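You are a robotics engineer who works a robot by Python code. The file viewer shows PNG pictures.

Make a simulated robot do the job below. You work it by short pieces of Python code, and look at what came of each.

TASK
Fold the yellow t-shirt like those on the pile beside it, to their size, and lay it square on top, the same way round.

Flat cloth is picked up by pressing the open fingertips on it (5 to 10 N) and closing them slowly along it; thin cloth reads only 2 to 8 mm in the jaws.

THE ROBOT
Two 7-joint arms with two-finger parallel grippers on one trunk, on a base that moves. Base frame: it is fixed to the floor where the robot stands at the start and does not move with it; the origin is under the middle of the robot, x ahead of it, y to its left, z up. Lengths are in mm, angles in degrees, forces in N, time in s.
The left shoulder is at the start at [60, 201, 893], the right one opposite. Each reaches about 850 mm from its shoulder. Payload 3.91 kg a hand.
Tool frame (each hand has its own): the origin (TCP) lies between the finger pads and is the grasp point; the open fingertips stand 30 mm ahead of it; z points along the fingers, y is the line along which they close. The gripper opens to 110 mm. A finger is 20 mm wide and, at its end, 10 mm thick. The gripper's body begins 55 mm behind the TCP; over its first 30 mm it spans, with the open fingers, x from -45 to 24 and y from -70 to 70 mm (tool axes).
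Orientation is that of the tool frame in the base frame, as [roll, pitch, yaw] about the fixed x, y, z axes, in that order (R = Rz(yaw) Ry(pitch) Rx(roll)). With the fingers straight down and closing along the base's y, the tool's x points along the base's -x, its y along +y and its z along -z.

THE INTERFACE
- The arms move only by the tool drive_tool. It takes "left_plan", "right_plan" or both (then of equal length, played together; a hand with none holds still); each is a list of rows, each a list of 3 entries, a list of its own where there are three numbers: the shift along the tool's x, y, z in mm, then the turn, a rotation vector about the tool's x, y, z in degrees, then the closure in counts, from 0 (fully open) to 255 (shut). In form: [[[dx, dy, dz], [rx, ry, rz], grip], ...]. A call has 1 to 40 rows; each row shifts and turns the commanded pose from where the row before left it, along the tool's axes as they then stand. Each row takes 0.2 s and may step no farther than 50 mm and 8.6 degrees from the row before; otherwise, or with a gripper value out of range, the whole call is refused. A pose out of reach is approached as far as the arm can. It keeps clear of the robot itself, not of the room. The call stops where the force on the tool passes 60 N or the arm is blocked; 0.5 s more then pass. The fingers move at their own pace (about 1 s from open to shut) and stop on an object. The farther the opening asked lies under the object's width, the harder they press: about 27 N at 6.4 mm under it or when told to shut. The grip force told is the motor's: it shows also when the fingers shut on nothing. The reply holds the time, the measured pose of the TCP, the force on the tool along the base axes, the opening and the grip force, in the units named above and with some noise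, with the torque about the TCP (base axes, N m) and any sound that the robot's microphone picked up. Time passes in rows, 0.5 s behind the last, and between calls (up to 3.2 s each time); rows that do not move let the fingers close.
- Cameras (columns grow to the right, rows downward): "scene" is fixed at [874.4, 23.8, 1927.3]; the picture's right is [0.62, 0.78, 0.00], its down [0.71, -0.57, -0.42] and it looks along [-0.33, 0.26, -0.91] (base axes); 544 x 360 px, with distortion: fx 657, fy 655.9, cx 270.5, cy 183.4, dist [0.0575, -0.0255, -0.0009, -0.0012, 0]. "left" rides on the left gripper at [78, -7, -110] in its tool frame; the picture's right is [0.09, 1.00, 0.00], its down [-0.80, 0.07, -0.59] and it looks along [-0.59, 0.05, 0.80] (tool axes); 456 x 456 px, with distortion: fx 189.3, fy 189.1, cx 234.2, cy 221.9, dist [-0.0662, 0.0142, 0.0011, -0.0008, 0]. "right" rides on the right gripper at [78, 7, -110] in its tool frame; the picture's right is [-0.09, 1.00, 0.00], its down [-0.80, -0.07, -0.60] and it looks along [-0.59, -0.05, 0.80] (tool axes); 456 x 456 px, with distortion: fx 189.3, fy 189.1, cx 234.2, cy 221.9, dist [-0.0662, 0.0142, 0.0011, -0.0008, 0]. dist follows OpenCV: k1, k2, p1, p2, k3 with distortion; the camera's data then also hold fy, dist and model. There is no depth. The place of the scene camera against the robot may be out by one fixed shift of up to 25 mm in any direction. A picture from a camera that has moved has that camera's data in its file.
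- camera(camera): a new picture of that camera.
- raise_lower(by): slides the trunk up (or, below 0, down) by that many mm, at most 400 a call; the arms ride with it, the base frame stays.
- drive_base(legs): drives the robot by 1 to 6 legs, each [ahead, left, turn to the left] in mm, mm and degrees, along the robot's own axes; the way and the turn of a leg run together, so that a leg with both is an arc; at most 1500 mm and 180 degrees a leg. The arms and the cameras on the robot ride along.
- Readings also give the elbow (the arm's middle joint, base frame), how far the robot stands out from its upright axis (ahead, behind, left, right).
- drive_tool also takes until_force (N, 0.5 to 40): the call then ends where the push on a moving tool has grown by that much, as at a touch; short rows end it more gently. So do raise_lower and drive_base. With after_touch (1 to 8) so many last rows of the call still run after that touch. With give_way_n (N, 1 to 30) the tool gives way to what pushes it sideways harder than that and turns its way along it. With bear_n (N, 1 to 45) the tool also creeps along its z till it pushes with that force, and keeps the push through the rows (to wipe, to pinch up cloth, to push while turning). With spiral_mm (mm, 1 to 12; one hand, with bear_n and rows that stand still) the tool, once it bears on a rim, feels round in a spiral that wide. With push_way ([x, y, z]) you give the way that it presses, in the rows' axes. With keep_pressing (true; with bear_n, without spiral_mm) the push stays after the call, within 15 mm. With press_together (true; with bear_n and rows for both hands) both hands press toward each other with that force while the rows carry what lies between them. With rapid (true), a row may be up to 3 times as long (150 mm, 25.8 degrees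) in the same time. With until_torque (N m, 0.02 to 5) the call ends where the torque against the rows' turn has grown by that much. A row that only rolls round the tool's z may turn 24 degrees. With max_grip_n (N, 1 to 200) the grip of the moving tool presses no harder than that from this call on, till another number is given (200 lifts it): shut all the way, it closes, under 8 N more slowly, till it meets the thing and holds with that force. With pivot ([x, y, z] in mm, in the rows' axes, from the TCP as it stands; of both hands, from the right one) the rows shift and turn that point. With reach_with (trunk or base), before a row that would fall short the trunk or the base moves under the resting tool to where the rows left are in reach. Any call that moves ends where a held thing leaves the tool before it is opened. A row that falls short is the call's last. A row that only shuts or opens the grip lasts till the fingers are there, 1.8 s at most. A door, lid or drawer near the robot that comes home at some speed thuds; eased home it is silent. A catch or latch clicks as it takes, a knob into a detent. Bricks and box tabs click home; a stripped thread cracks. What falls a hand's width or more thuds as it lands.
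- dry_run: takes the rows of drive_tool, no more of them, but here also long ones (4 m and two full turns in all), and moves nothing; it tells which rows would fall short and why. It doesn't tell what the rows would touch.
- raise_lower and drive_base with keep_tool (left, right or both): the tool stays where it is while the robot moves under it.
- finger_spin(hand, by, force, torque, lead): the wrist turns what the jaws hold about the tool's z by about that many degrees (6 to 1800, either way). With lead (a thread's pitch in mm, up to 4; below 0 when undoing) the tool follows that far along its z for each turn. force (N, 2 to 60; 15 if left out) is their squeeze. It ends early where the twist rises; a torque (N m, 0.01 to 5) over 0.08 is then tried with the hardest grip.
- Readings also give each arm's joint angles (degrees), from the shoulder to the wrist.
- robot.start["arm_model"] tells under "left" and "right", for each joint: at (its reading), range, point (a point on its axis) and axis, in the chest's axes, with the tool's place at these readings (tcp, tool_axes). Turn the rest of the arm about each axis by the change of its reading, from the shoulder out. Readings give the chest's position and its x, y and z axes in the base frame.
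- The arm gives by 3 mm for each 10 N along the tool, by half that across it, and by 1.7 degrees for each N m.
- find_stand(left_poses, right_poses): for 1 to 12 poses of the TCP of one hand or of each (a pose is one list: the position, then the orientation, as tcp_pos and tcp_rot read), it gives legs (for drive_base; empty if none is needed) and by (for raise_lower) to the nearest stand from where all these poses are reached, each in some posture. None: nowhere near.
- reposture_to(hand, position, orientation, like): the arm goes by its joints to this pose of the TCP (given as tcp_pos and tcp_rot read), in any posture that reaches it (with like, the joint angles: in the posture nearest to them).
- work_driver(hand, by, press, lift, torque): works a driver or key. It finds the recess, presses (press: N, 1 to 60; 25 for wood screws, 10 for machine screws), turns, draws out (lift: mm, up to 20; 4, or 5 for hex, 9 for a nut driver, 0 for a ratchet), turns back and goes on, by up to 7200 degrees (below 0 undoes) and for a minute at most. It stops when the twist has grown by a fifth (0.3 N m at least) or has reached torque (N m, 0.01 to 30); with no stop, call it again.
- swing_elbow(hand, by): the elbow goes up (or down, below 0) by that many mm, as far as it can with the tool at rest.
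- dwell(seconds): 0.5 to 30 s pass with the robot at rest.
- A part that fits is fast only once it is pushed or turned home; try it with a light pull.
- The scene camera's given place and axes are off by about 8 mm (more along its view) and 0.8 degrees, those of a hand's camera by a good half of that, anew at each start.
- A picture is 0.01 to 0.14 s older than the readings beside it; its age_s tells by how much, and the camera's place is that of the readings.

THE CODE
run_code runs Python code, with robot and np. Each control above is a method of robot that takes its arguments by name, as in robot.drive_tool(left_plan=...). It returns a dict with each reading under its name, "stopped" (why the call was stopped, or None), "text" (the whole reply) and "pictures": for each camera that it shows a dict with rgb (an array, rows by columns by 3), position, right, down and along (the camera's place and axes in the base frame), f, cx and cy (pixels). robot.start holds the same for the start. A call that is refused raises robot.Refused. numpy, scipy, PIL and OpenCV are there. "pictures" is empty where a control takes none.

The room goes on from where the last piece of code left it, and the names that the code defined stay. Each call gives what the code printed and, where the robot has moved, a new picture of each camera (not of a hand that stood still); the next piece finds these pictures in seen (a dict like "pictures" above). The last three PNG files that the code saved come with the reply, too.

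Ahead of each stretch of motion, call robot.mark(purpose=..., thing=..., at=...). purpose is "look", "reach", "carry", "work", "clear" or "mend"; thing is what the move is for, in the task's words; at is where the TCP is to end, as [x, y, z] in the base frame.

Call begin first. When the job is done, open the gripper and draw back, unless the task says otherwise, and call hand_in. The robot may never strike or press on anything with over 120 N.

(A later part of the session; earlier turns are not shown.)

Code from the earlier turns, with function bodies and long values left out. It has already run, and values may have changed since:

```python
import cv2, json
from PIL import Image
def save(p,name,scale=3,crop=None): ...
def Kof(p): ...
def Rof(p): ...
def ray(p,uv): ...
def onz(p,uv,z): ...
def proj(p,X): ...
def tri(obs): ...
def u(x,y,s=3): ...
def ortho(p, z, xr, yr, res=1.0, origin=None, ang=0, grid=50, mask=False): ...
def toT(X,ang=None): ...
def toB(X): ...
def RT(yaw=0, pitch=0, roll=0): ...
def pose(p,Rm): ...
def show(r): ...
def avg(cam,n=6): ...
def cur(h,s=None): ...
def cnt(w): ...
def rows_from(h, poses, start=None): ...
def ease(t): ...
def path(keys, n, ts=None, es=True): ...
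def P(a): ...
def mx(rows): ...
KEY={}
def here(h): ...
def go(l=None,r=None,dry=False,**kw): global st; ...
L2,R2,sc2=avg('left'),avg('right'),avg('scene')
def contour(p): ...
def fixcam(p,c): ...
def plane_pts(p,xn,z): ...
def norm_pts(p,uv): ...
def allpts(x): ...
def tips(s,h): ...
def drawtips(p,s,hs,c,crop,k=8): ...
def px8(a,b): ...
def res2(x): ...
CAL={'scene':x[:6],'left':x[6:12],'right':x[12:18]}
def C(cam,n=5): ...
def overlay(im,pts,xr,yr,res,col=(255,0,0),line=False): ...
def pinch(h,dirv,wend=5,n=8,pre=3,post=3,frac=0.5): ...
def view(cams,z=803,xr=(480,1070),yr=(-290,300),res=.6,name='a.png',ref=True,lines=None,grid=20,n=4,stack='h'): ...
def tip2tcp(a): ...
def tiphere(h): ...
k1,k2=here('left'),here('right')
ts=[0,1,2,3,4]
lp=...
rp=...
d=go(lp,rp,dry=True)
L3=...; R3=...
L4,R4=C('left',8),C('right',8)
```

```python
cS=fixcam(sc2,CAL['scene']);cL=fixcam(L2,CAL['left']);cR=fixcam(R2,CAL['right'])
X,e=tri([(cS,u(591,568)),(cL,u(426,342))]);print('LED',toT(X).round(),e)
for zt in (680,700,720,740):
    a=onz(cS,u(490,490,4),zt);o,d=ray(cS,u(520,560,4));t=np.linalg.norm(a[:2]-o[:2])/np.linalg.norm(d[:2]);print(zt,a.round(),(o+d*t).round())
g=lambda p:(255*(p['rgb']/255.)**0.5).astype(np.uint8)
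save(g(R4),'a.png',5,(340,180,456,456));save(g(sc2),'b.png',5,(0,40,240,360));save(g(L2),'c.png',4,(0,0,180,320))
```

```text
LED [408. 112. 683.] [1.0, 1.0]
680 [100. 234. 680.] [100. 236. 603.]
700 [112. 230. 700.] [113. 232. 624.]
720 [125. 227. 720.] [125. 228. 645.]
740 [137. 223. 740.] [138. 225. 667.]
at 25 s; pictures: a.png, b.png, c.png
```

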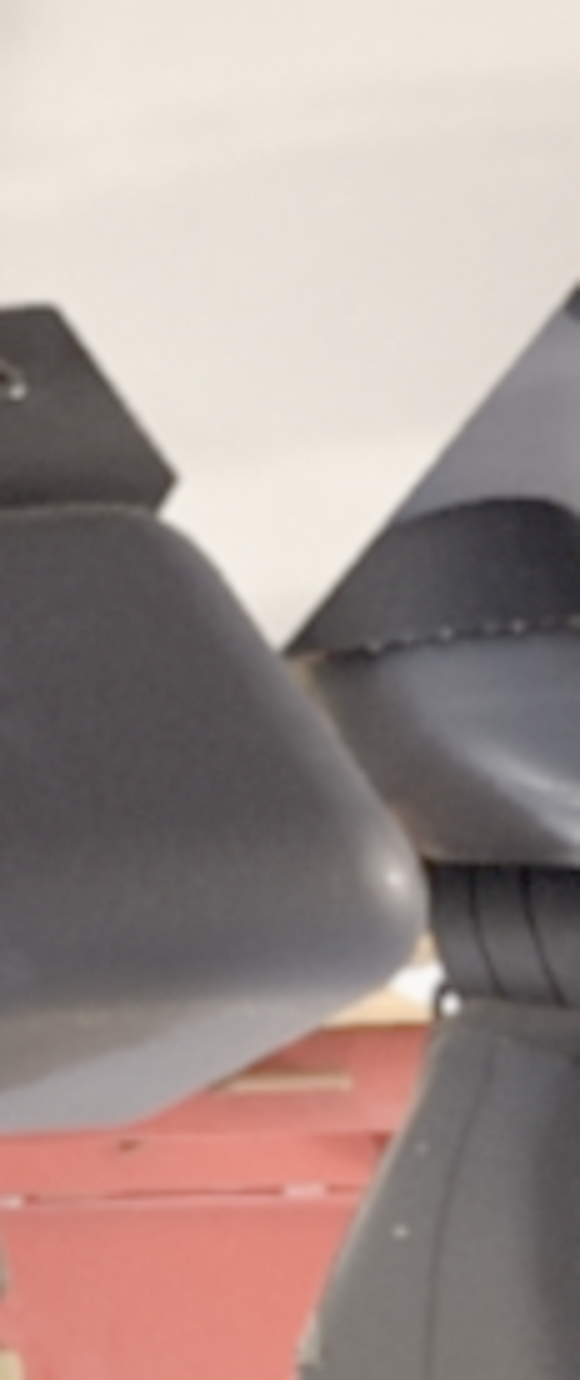

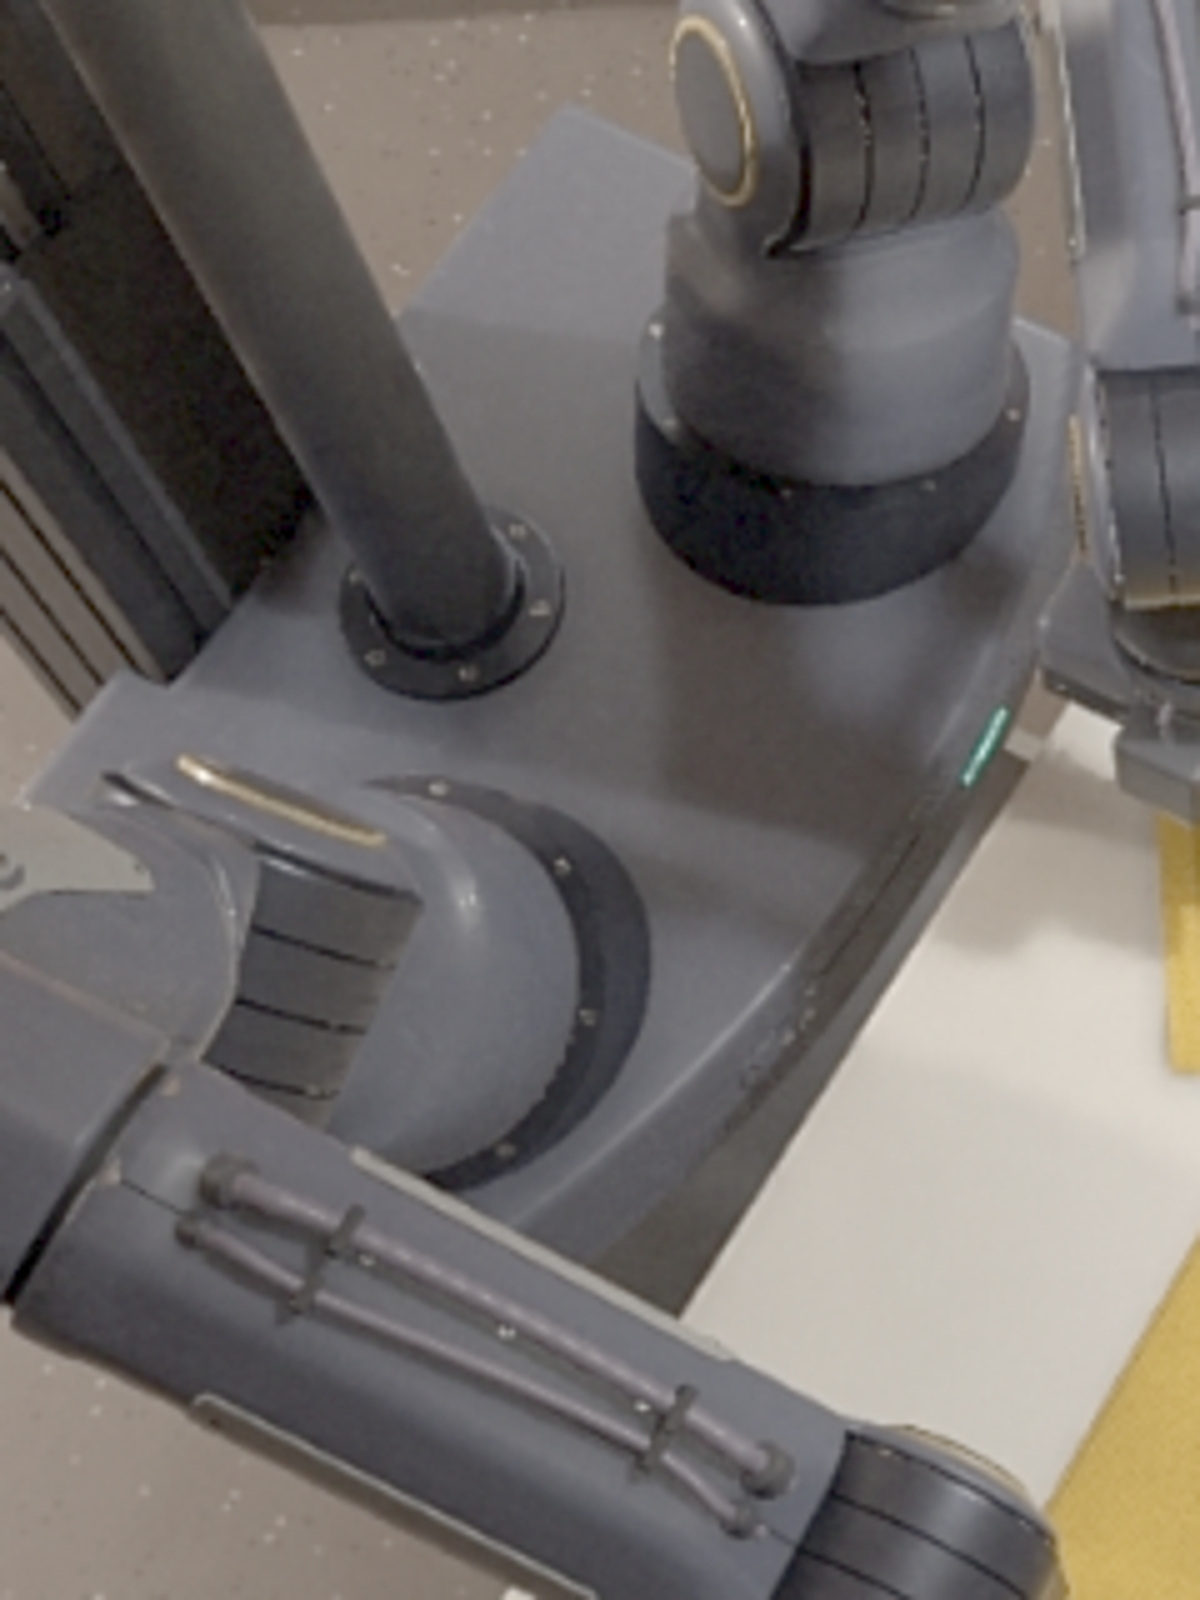

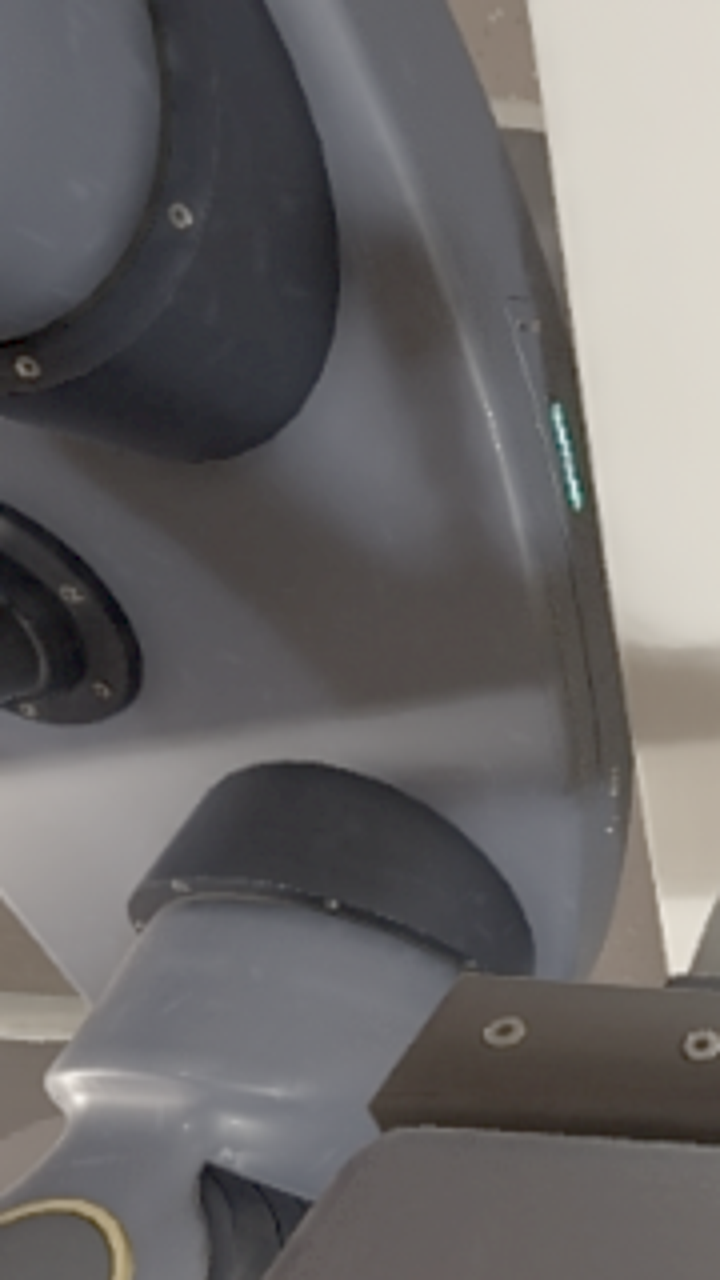

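```python
robot.mark(purpose='reach',thing='far sleeve and hem corner of the yellow t-shirt',at=[float(a) for a in toB([985,76,880])])
st=robot.raise_lower(by=245,keep_tool='both');show(st)
R5,L5=C('right'),C('left');save(g(R5),'a.png',4,(256,100,456,456));save(g(C('scene')),'b.png',4,(0,40,300,360))
```

```text
left T [869.1  74.7 878.8] rot [177.1, -0.3, 113.3] F [-0.4, -0.7, -0.1] w 35.3 g 0.0 q [-13.3, 78.0, 3.9, 47.4, -28.4, 60.0, -60.6]
right T [ 800.5 -242.9  888.9] rot [-180.0, -0.2, -66.8] F [-0.1, 0.0, 0.1] w 33.9 g 0.0 q [6.7, 55.7, -7.5, 74.3, -18.7, 47.8, -88.6]
stopped None t 29.5 base [193.4, 141.1, 23.3] chest [193.6, 140.2, 1137.2] trunk [-582.0, 8.0]
at 30 s; pictures: scene, a.png, b.png
```

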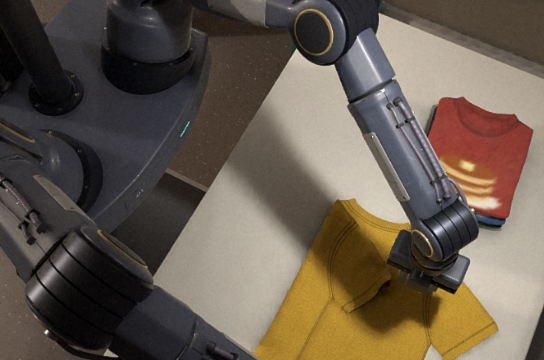

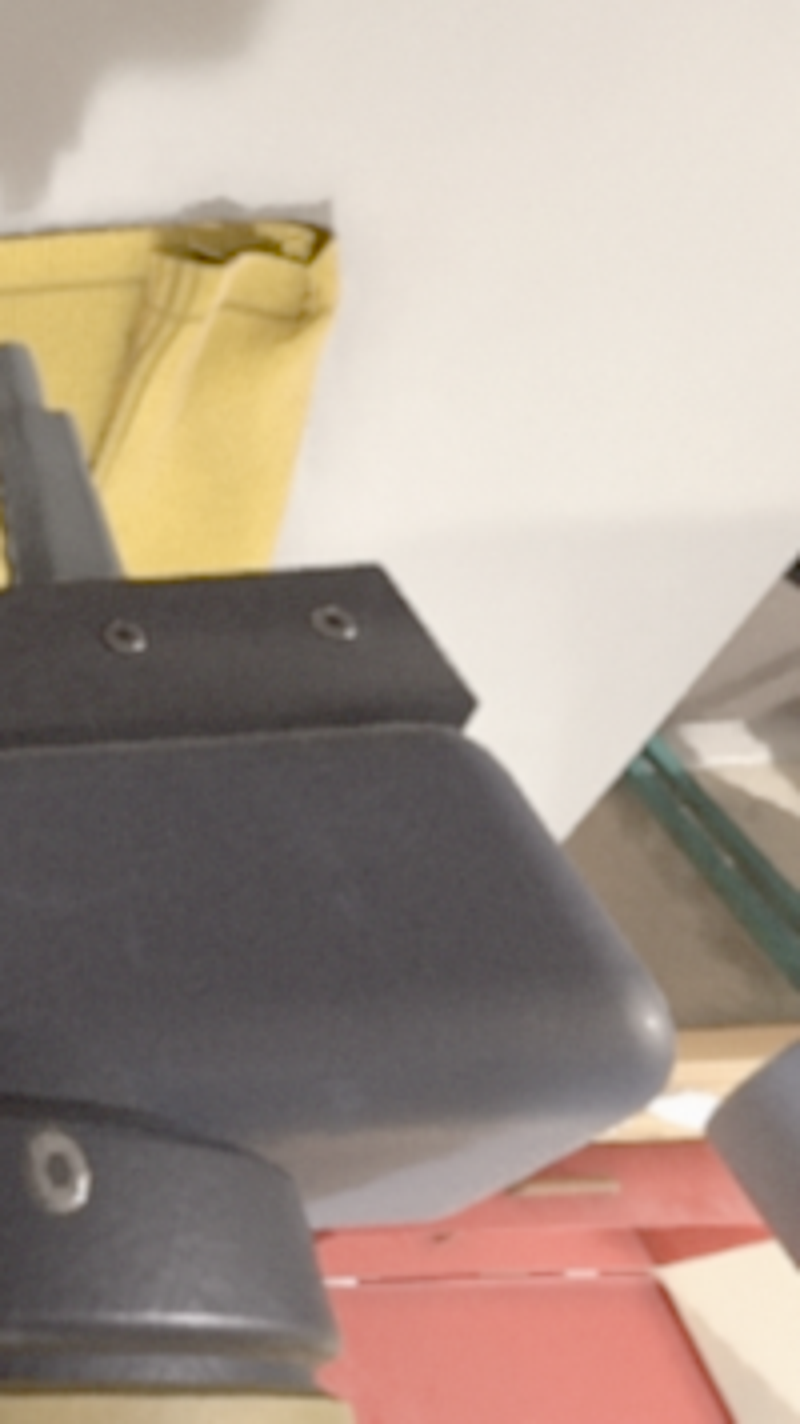

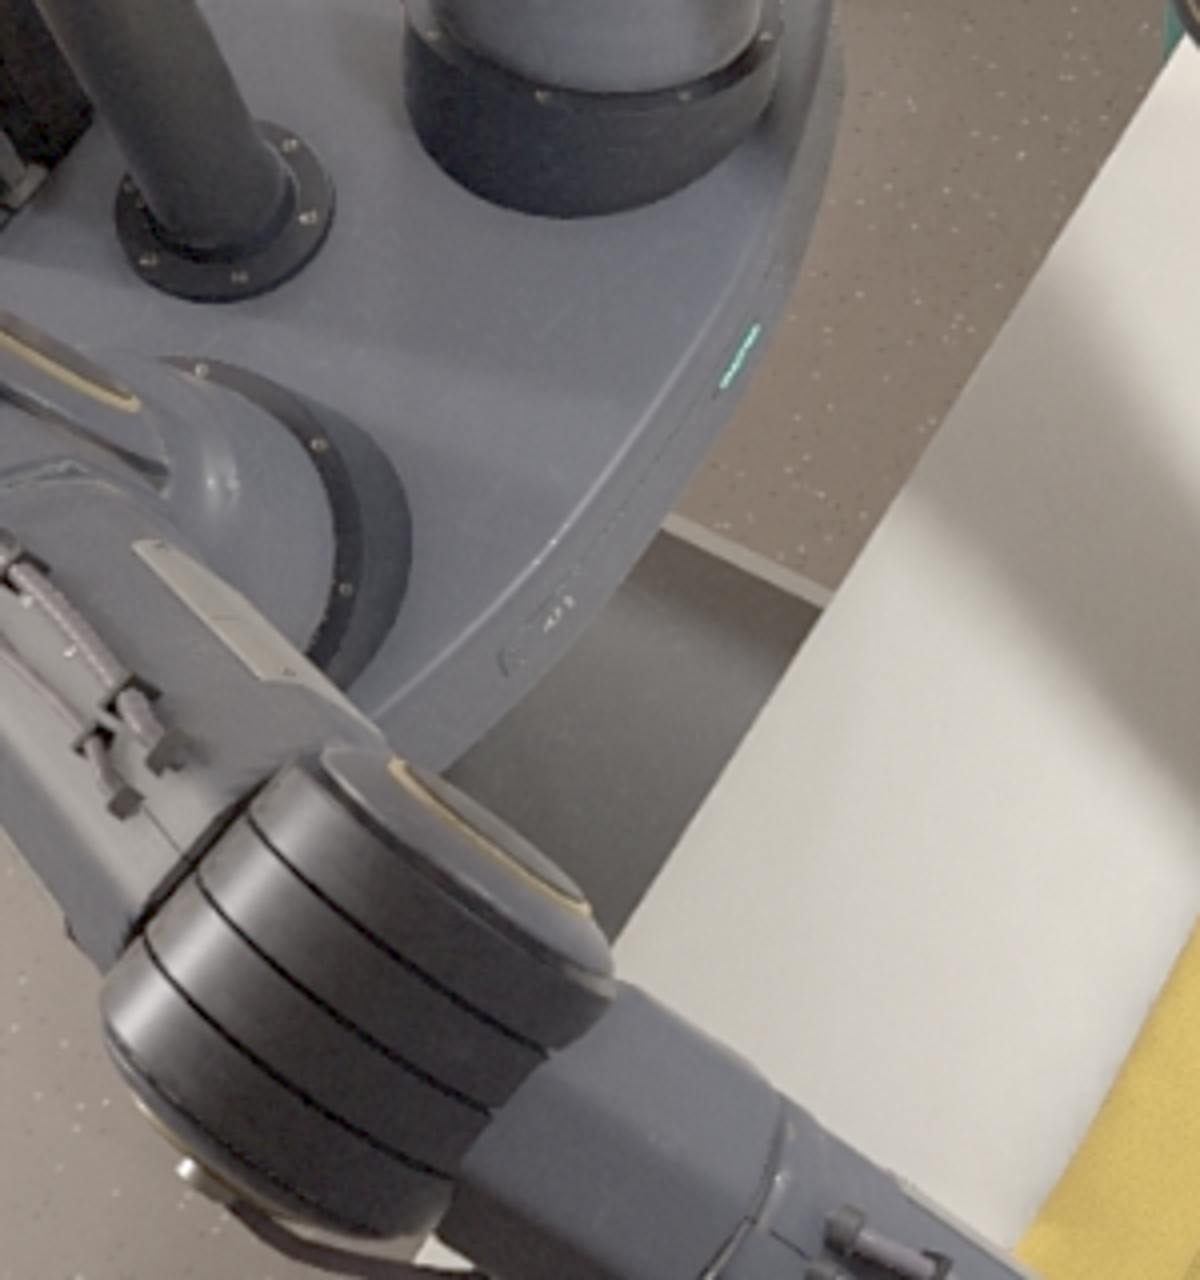

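```python
st=robot.drive_base(legs=[[112,0,0]]);show(st);print(toT(st['robot x, y, heading'][:2]))
L5,R5=C('left',6),C('right',6)
view([L5],z=803,xr=(780,1060),yr=(-40,220),res=.3,name='a.png',grid=10)
view([R5],z=803,xr=(660,960),yr=(-290,-130),res=.3,name='b.png',grid=10)
```

```text
left T [980.2  74.4 878.6] rot [177.2, -0.4, 113.3] F [-0.1, -0.3, 0.3] w 35.3 g 0.0 q [-13.3, 77.9, 3.9, 47.5, -28.4, 60.0, -60.6]
right T [ 911.9 -243.1  889.2] rot [179.9, -0.2, -66.8] F [0.0, 0.0, 0.3] w 33.9 g 0.1 q [6.7, 55.6, -7.5, 74.3, -18.7, 47.8, -88.6]
stopped None t 31.1 base [293.3, 182.1, 23.3] chest [296.0, 183.8, 1137.1] trunk [-581.0, 9.0]
[341.40915966  51.23559014]
at 31 s; pictures: scene, right, left, a.png, b.png
```

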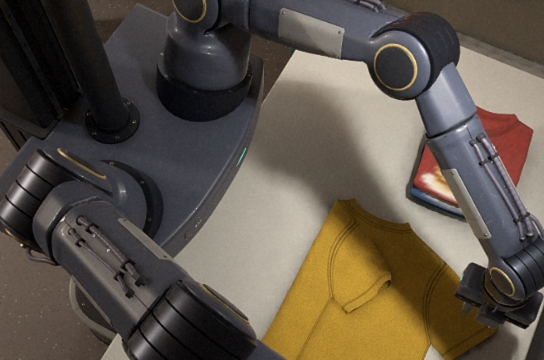

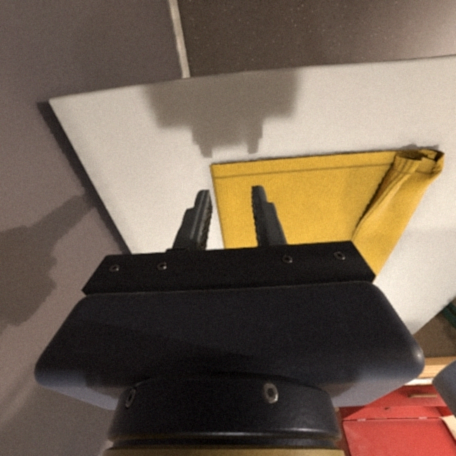

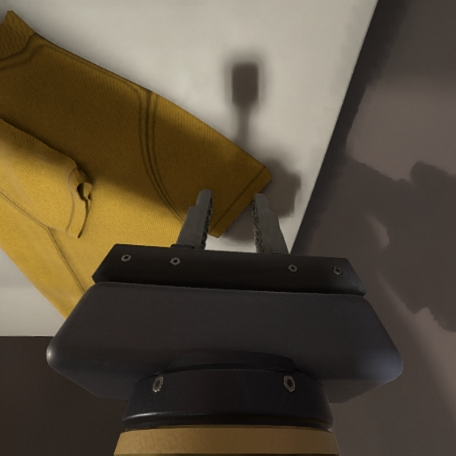

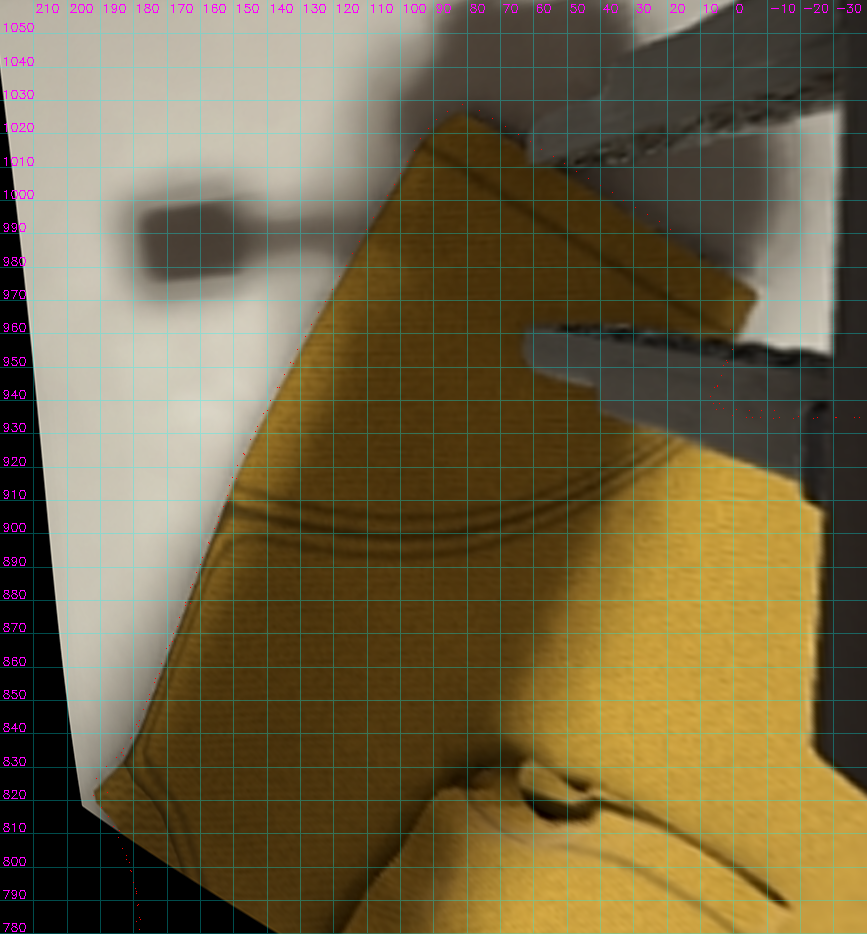

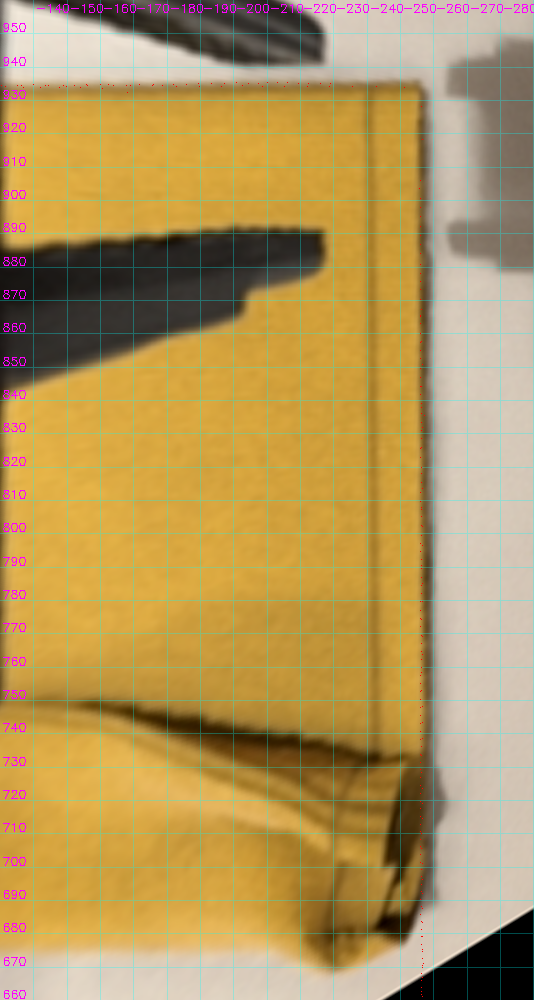

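```python
robot.mark(purpose='reach',thing='far sleeve and hem corner of the yellow t-shirt',at=[float(a) for a in toB([994,75,833])])
lp=path([here('left'),[994,75,848,-90,0,0,35],[994,75,825,-90,0,0,35]],7,ts=[0,1.4,2.4],es=False)
rp=path([here('right'),[908,-244,848,90,0,0,34],[908,-244,825,90,0,0,34]],7,ts=[0,1.4,2.4],es=False)
d=go(lp,rp,dry=True)
if 'every row' in d['text']:
    go(lp,rp,until_force=3)
    L3,R3=C('left'),C('right')
    def zoom2(a,b,name='a.png'): Image.fromarray(np.hstack([cv2.resize(p['rgb'][130:260,165:305],None,fx=6,fy=6,interpolation=cv2.INTER_CUBIC) for p in (a,b)])).save(name)
    zoom2(L3,R3)
```

```text
max step {'left_plan': (np.float64(9.0), np.float64(1.0)), 'right_plan': (np.float64(11.2), np.float64(0.2))}
every row is in reach
max step {'left_plan': (np.float64(9.0), np.float64(1.0)), 'right_plan': (np.float64(11.2), np.float64(0.2))}
left T [993.8  74.6 833.2] rot [179.9, 0.2, 113.3] F [-0.4, 0.2, 2.2] w 35.3 g 0.0 q [-11.2, 88.3, 4.9, 33.0, -27.0, 65.3, -65.4]
right T [ 907.3 -244.1  832.9] rot [-180.0, -0.2, -66.8] F [-0.1, -0.1, 1.1] w 33.9 g 0.1 q [8.9, 62.0, -7.7, 73.0, -19.5, 42.3, -88.2]
stopped stopped in row 7 (left hand): the force on the tool changed by as much as was asked; the commanded pose now lies on the row's line, as far along as the tool got t 34.3 base [293.2, 182.1, 23.3] chest [295.1, 183.6, 1137.1] trunk [-581.0, 9.0]
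["left joints allow a turn about the tool's z of: [110.0, -250.0]", "right joints allow a turn about the tool's z of: [310.0, -100.0]", "stopped in row 7 (left hand): the force on the tool changed by as much as was asked; the commanded pose now lies on the row's line, as far along as the tool got"]
at 34 s; pictures: scene, right, left, a.png
```

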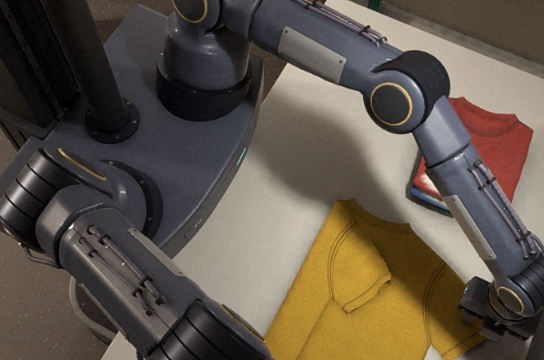

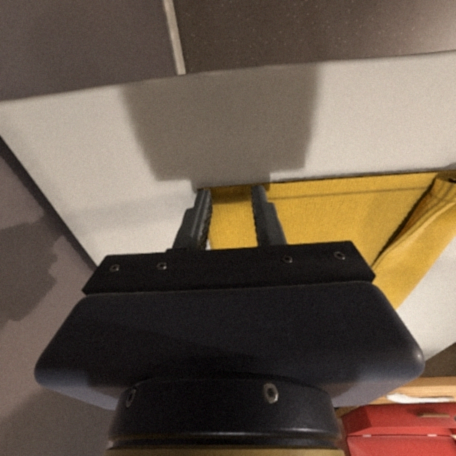

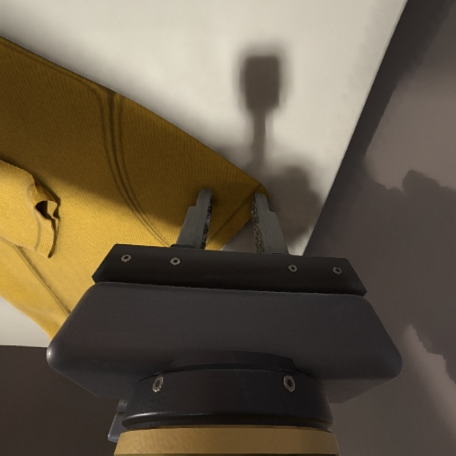

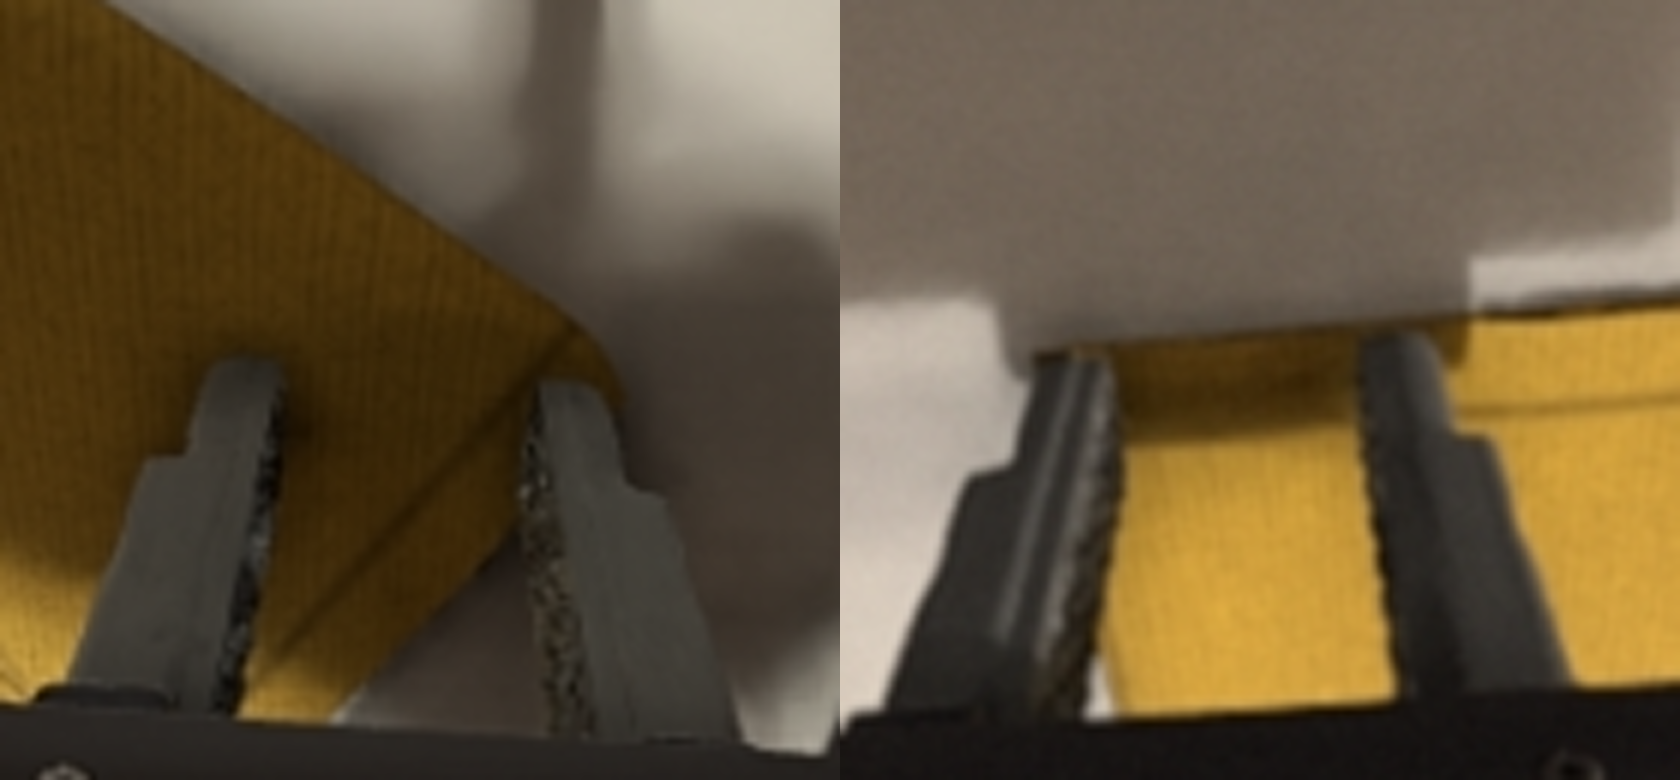

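```python
def pinch(h,dirv,wend=4,n=8,pre=3,post=2,frac=0.5,lead=0.6):
    k=here(h);w0=st[h+'_grip_width'];rows=[]
    k[6]=KEY[h][6] if abs(KEY[h][6]-w0)<1 else w0
    for i in range(pre): rows.append(k.copy())
    for i in range(1,n+1):
        w=w0*(1-i/n);wl=w0*(1-(i+lead)/n);q=k.copy();q[:2]+=np.array(dirv)*(w0-max(wl,wend))*frac;q[6]=w;rows.append(q)
    for i in range(post): rows.append(q.copy())
    return np.array(rows)
robot.mark(purpose='work',thing='pinch the far sleeve and hem corner of the yellow t-shirt',at=[float(a) for a in toB([978,75,832])])
go(pinch('left',(-1,0)),pinch('right',(-1,0)),bear_n=7)
L3,R3=C('left'),C('right');zoom2(L3,R3)
view(['scene'],z=803,res=.5,name='b.png')
```

```text
max step {'left_plan': (np.float64(3.5), np.float64(0.2)), 'right_plan': (np.float64(3.4), np.float64(0.2))}
left T [979.   74.8 832.7] rot [179.8, 0.0, 113.2] F [1.1, 0.1, 7.3] w 3.1 g 27.0 q [-11.4, 85.1, 4.3, 40.6, -27.5, 61.4, -63.1]
right T [ 893.9 -244.1  832.5] rot [-179.7, 0.2, -66.7] F [1.4, 0.2, 6.6] w 3.4 g 27.2 q [9.2, 60.5, -7.8, 76.9, -19.8, 39.6, -88.1]
stopped None t 37.4 base [293.2, 182.1, 23.3] chest [294.6, 183.4, 1137.3] trunk [-581.0, 9.0]
["left joints allow a turn about the tool's z of: [110.0, -250.0]", "right joints allow a turn about the tool's z of: [310.0, -100.0]"]
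at 37 s; pictures: scene, right, left, a.png, b.png
```

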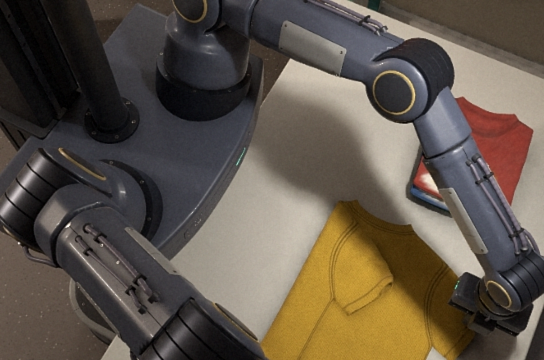

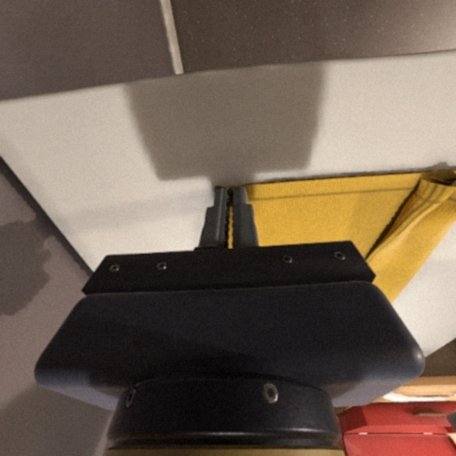

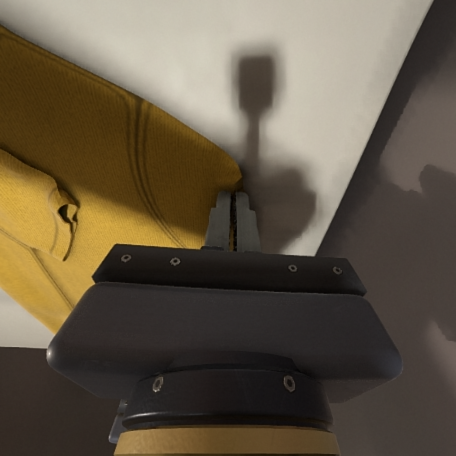

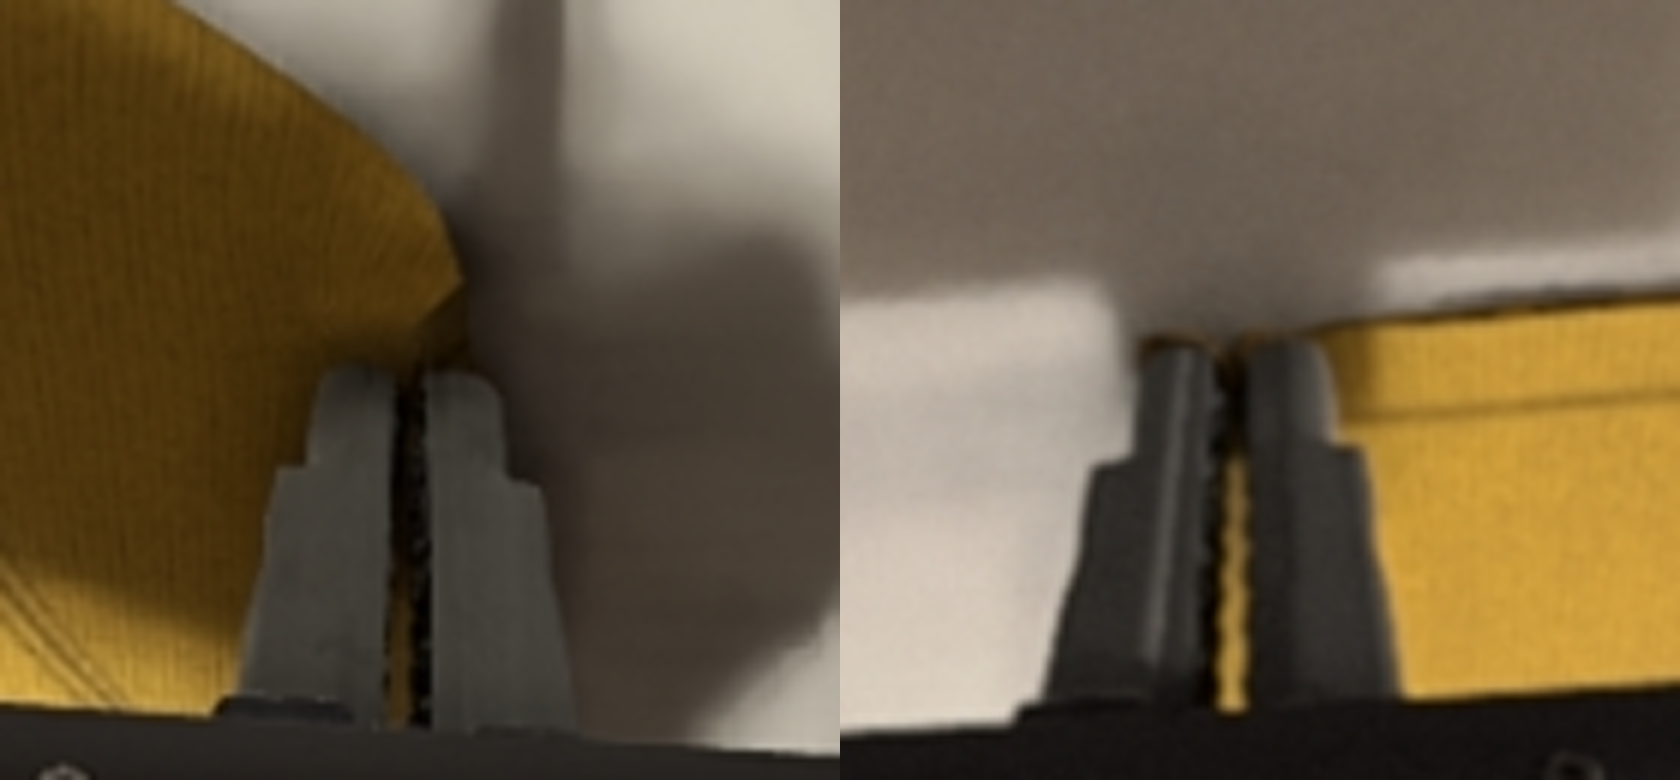

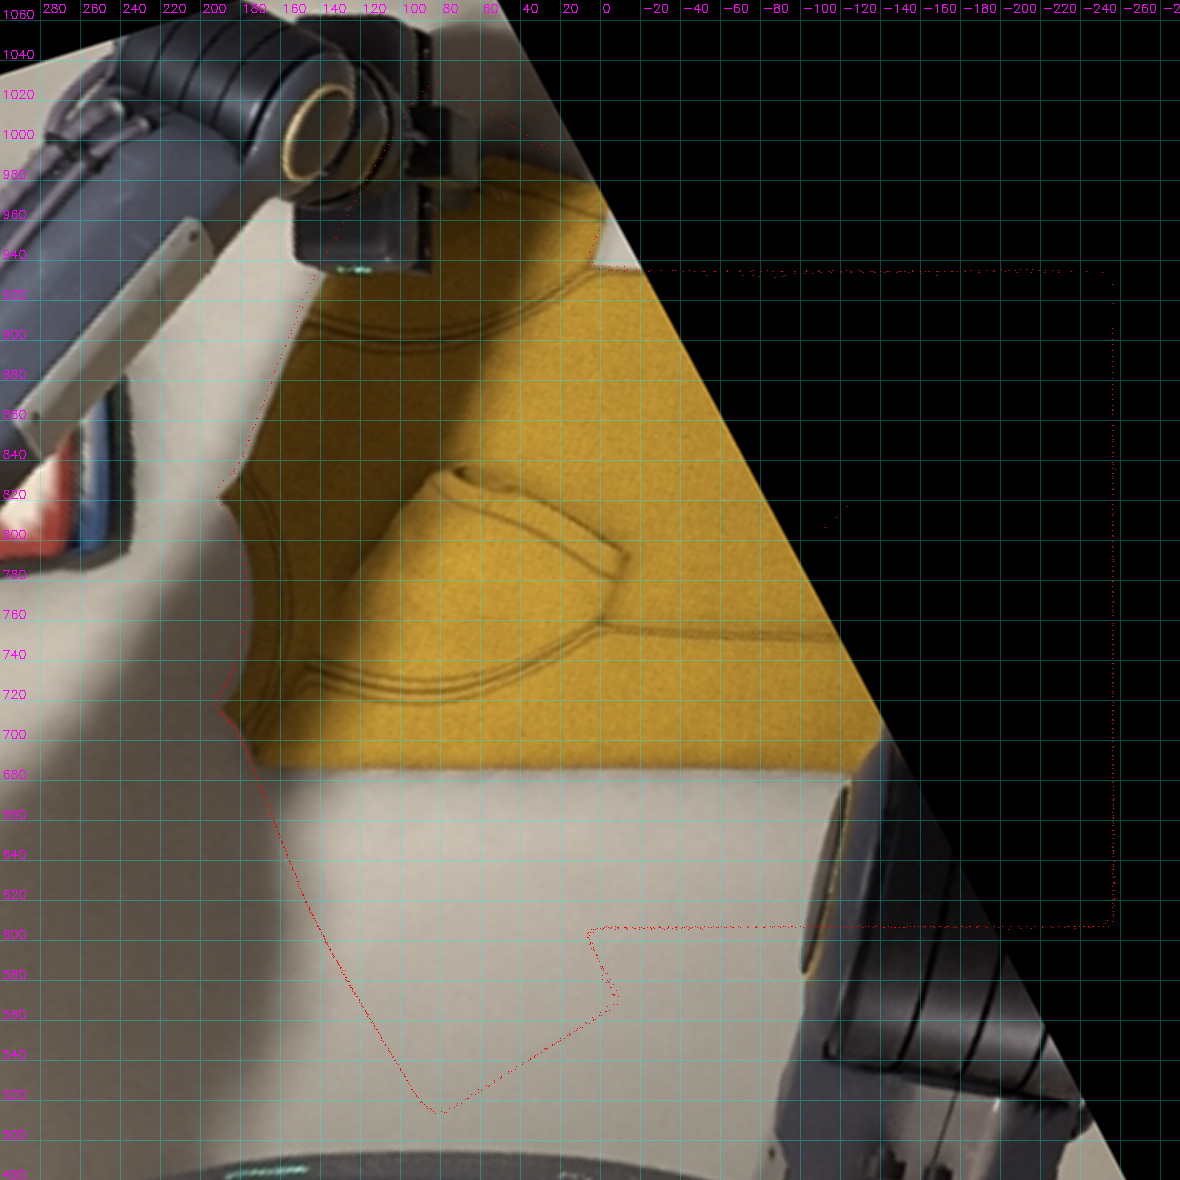

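```python
ts=[0,1,2,3,4]
lp=tip2tcp(path([tiphere('left'),[928,74,868,-90,2,0,0],[861,73,912,-90,7,0,0],[799,73,874,-90,12,0,0],[758,73,821,-90,15,0,0]],18,ts))
rp=tip2tcp(path([tiphere('right'),[881,-244,821,90,4,0,0],[862,-244,835,90,12,0,0],[847,-244,829,90,20,0,0],[839,-244,818,90,24,0,0]],18,ts))
d=go(lp,rp,dry=True)
if 'every row' in d['text']:
    robot.mark(purpose='work',thing='fold the far side of the yellow t-shirt',at=[float(a) for a in toB(lp[-1,:3])])
    go(lp,rp)
    view(['scene'],z=805,res=.4,xr=(600,960),yr=(-200,260),ref=False)
    L3,R3=C('left'),C('right');save(L3,'b.png',3,(0,0,456,330))
    view([R3],z=806,xr=(660,900),yr=(-290,-150),res=.25,name='c.png',grid=10,ref=False)
```

```text
max step {'left_plan': (np.float64(24.8), np.float64(1.6)), 'right_plan': (np.float64(8.2), np.float64(2.5))}
every row is in reach
max step {'left_plan': (np.float64(24.8), np.float64(1.6)), 'right_plan': (np.float64(8.2), np.float64(2.5))}
left T [749.7  72.4 847.8] rot [165.2, -0.1, 113.4] F [0.2, -0.8, -0.2] w 3.1 g 27.4 q [-47.0, 65.4, -25.1, 113.6, -41.5, 3.4, -14.8]
right T [ 825.4 -243.9  841.7] rot [-156.1, -0.2, -66.7] F [0.2, -0.3, 0.3] w 3.4 g 26.8 q [2.6, 51.2, -21.7, 111.0, -24.4, -9.7, -81.8]
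stopped None t 41.4 base [293.2, 182.1, 23.3] chest [294.5, 183.1, 1137.2] trunk [-581.0, 9.0]
["left joints allow a turn about the tool's z of: [190.0, -300.0]", "right joints allow a turn about the tool's z of: [360.0, -160.0]"]
at 42 s; pictures: scene, right, left, a.png, b.png, c.png
```

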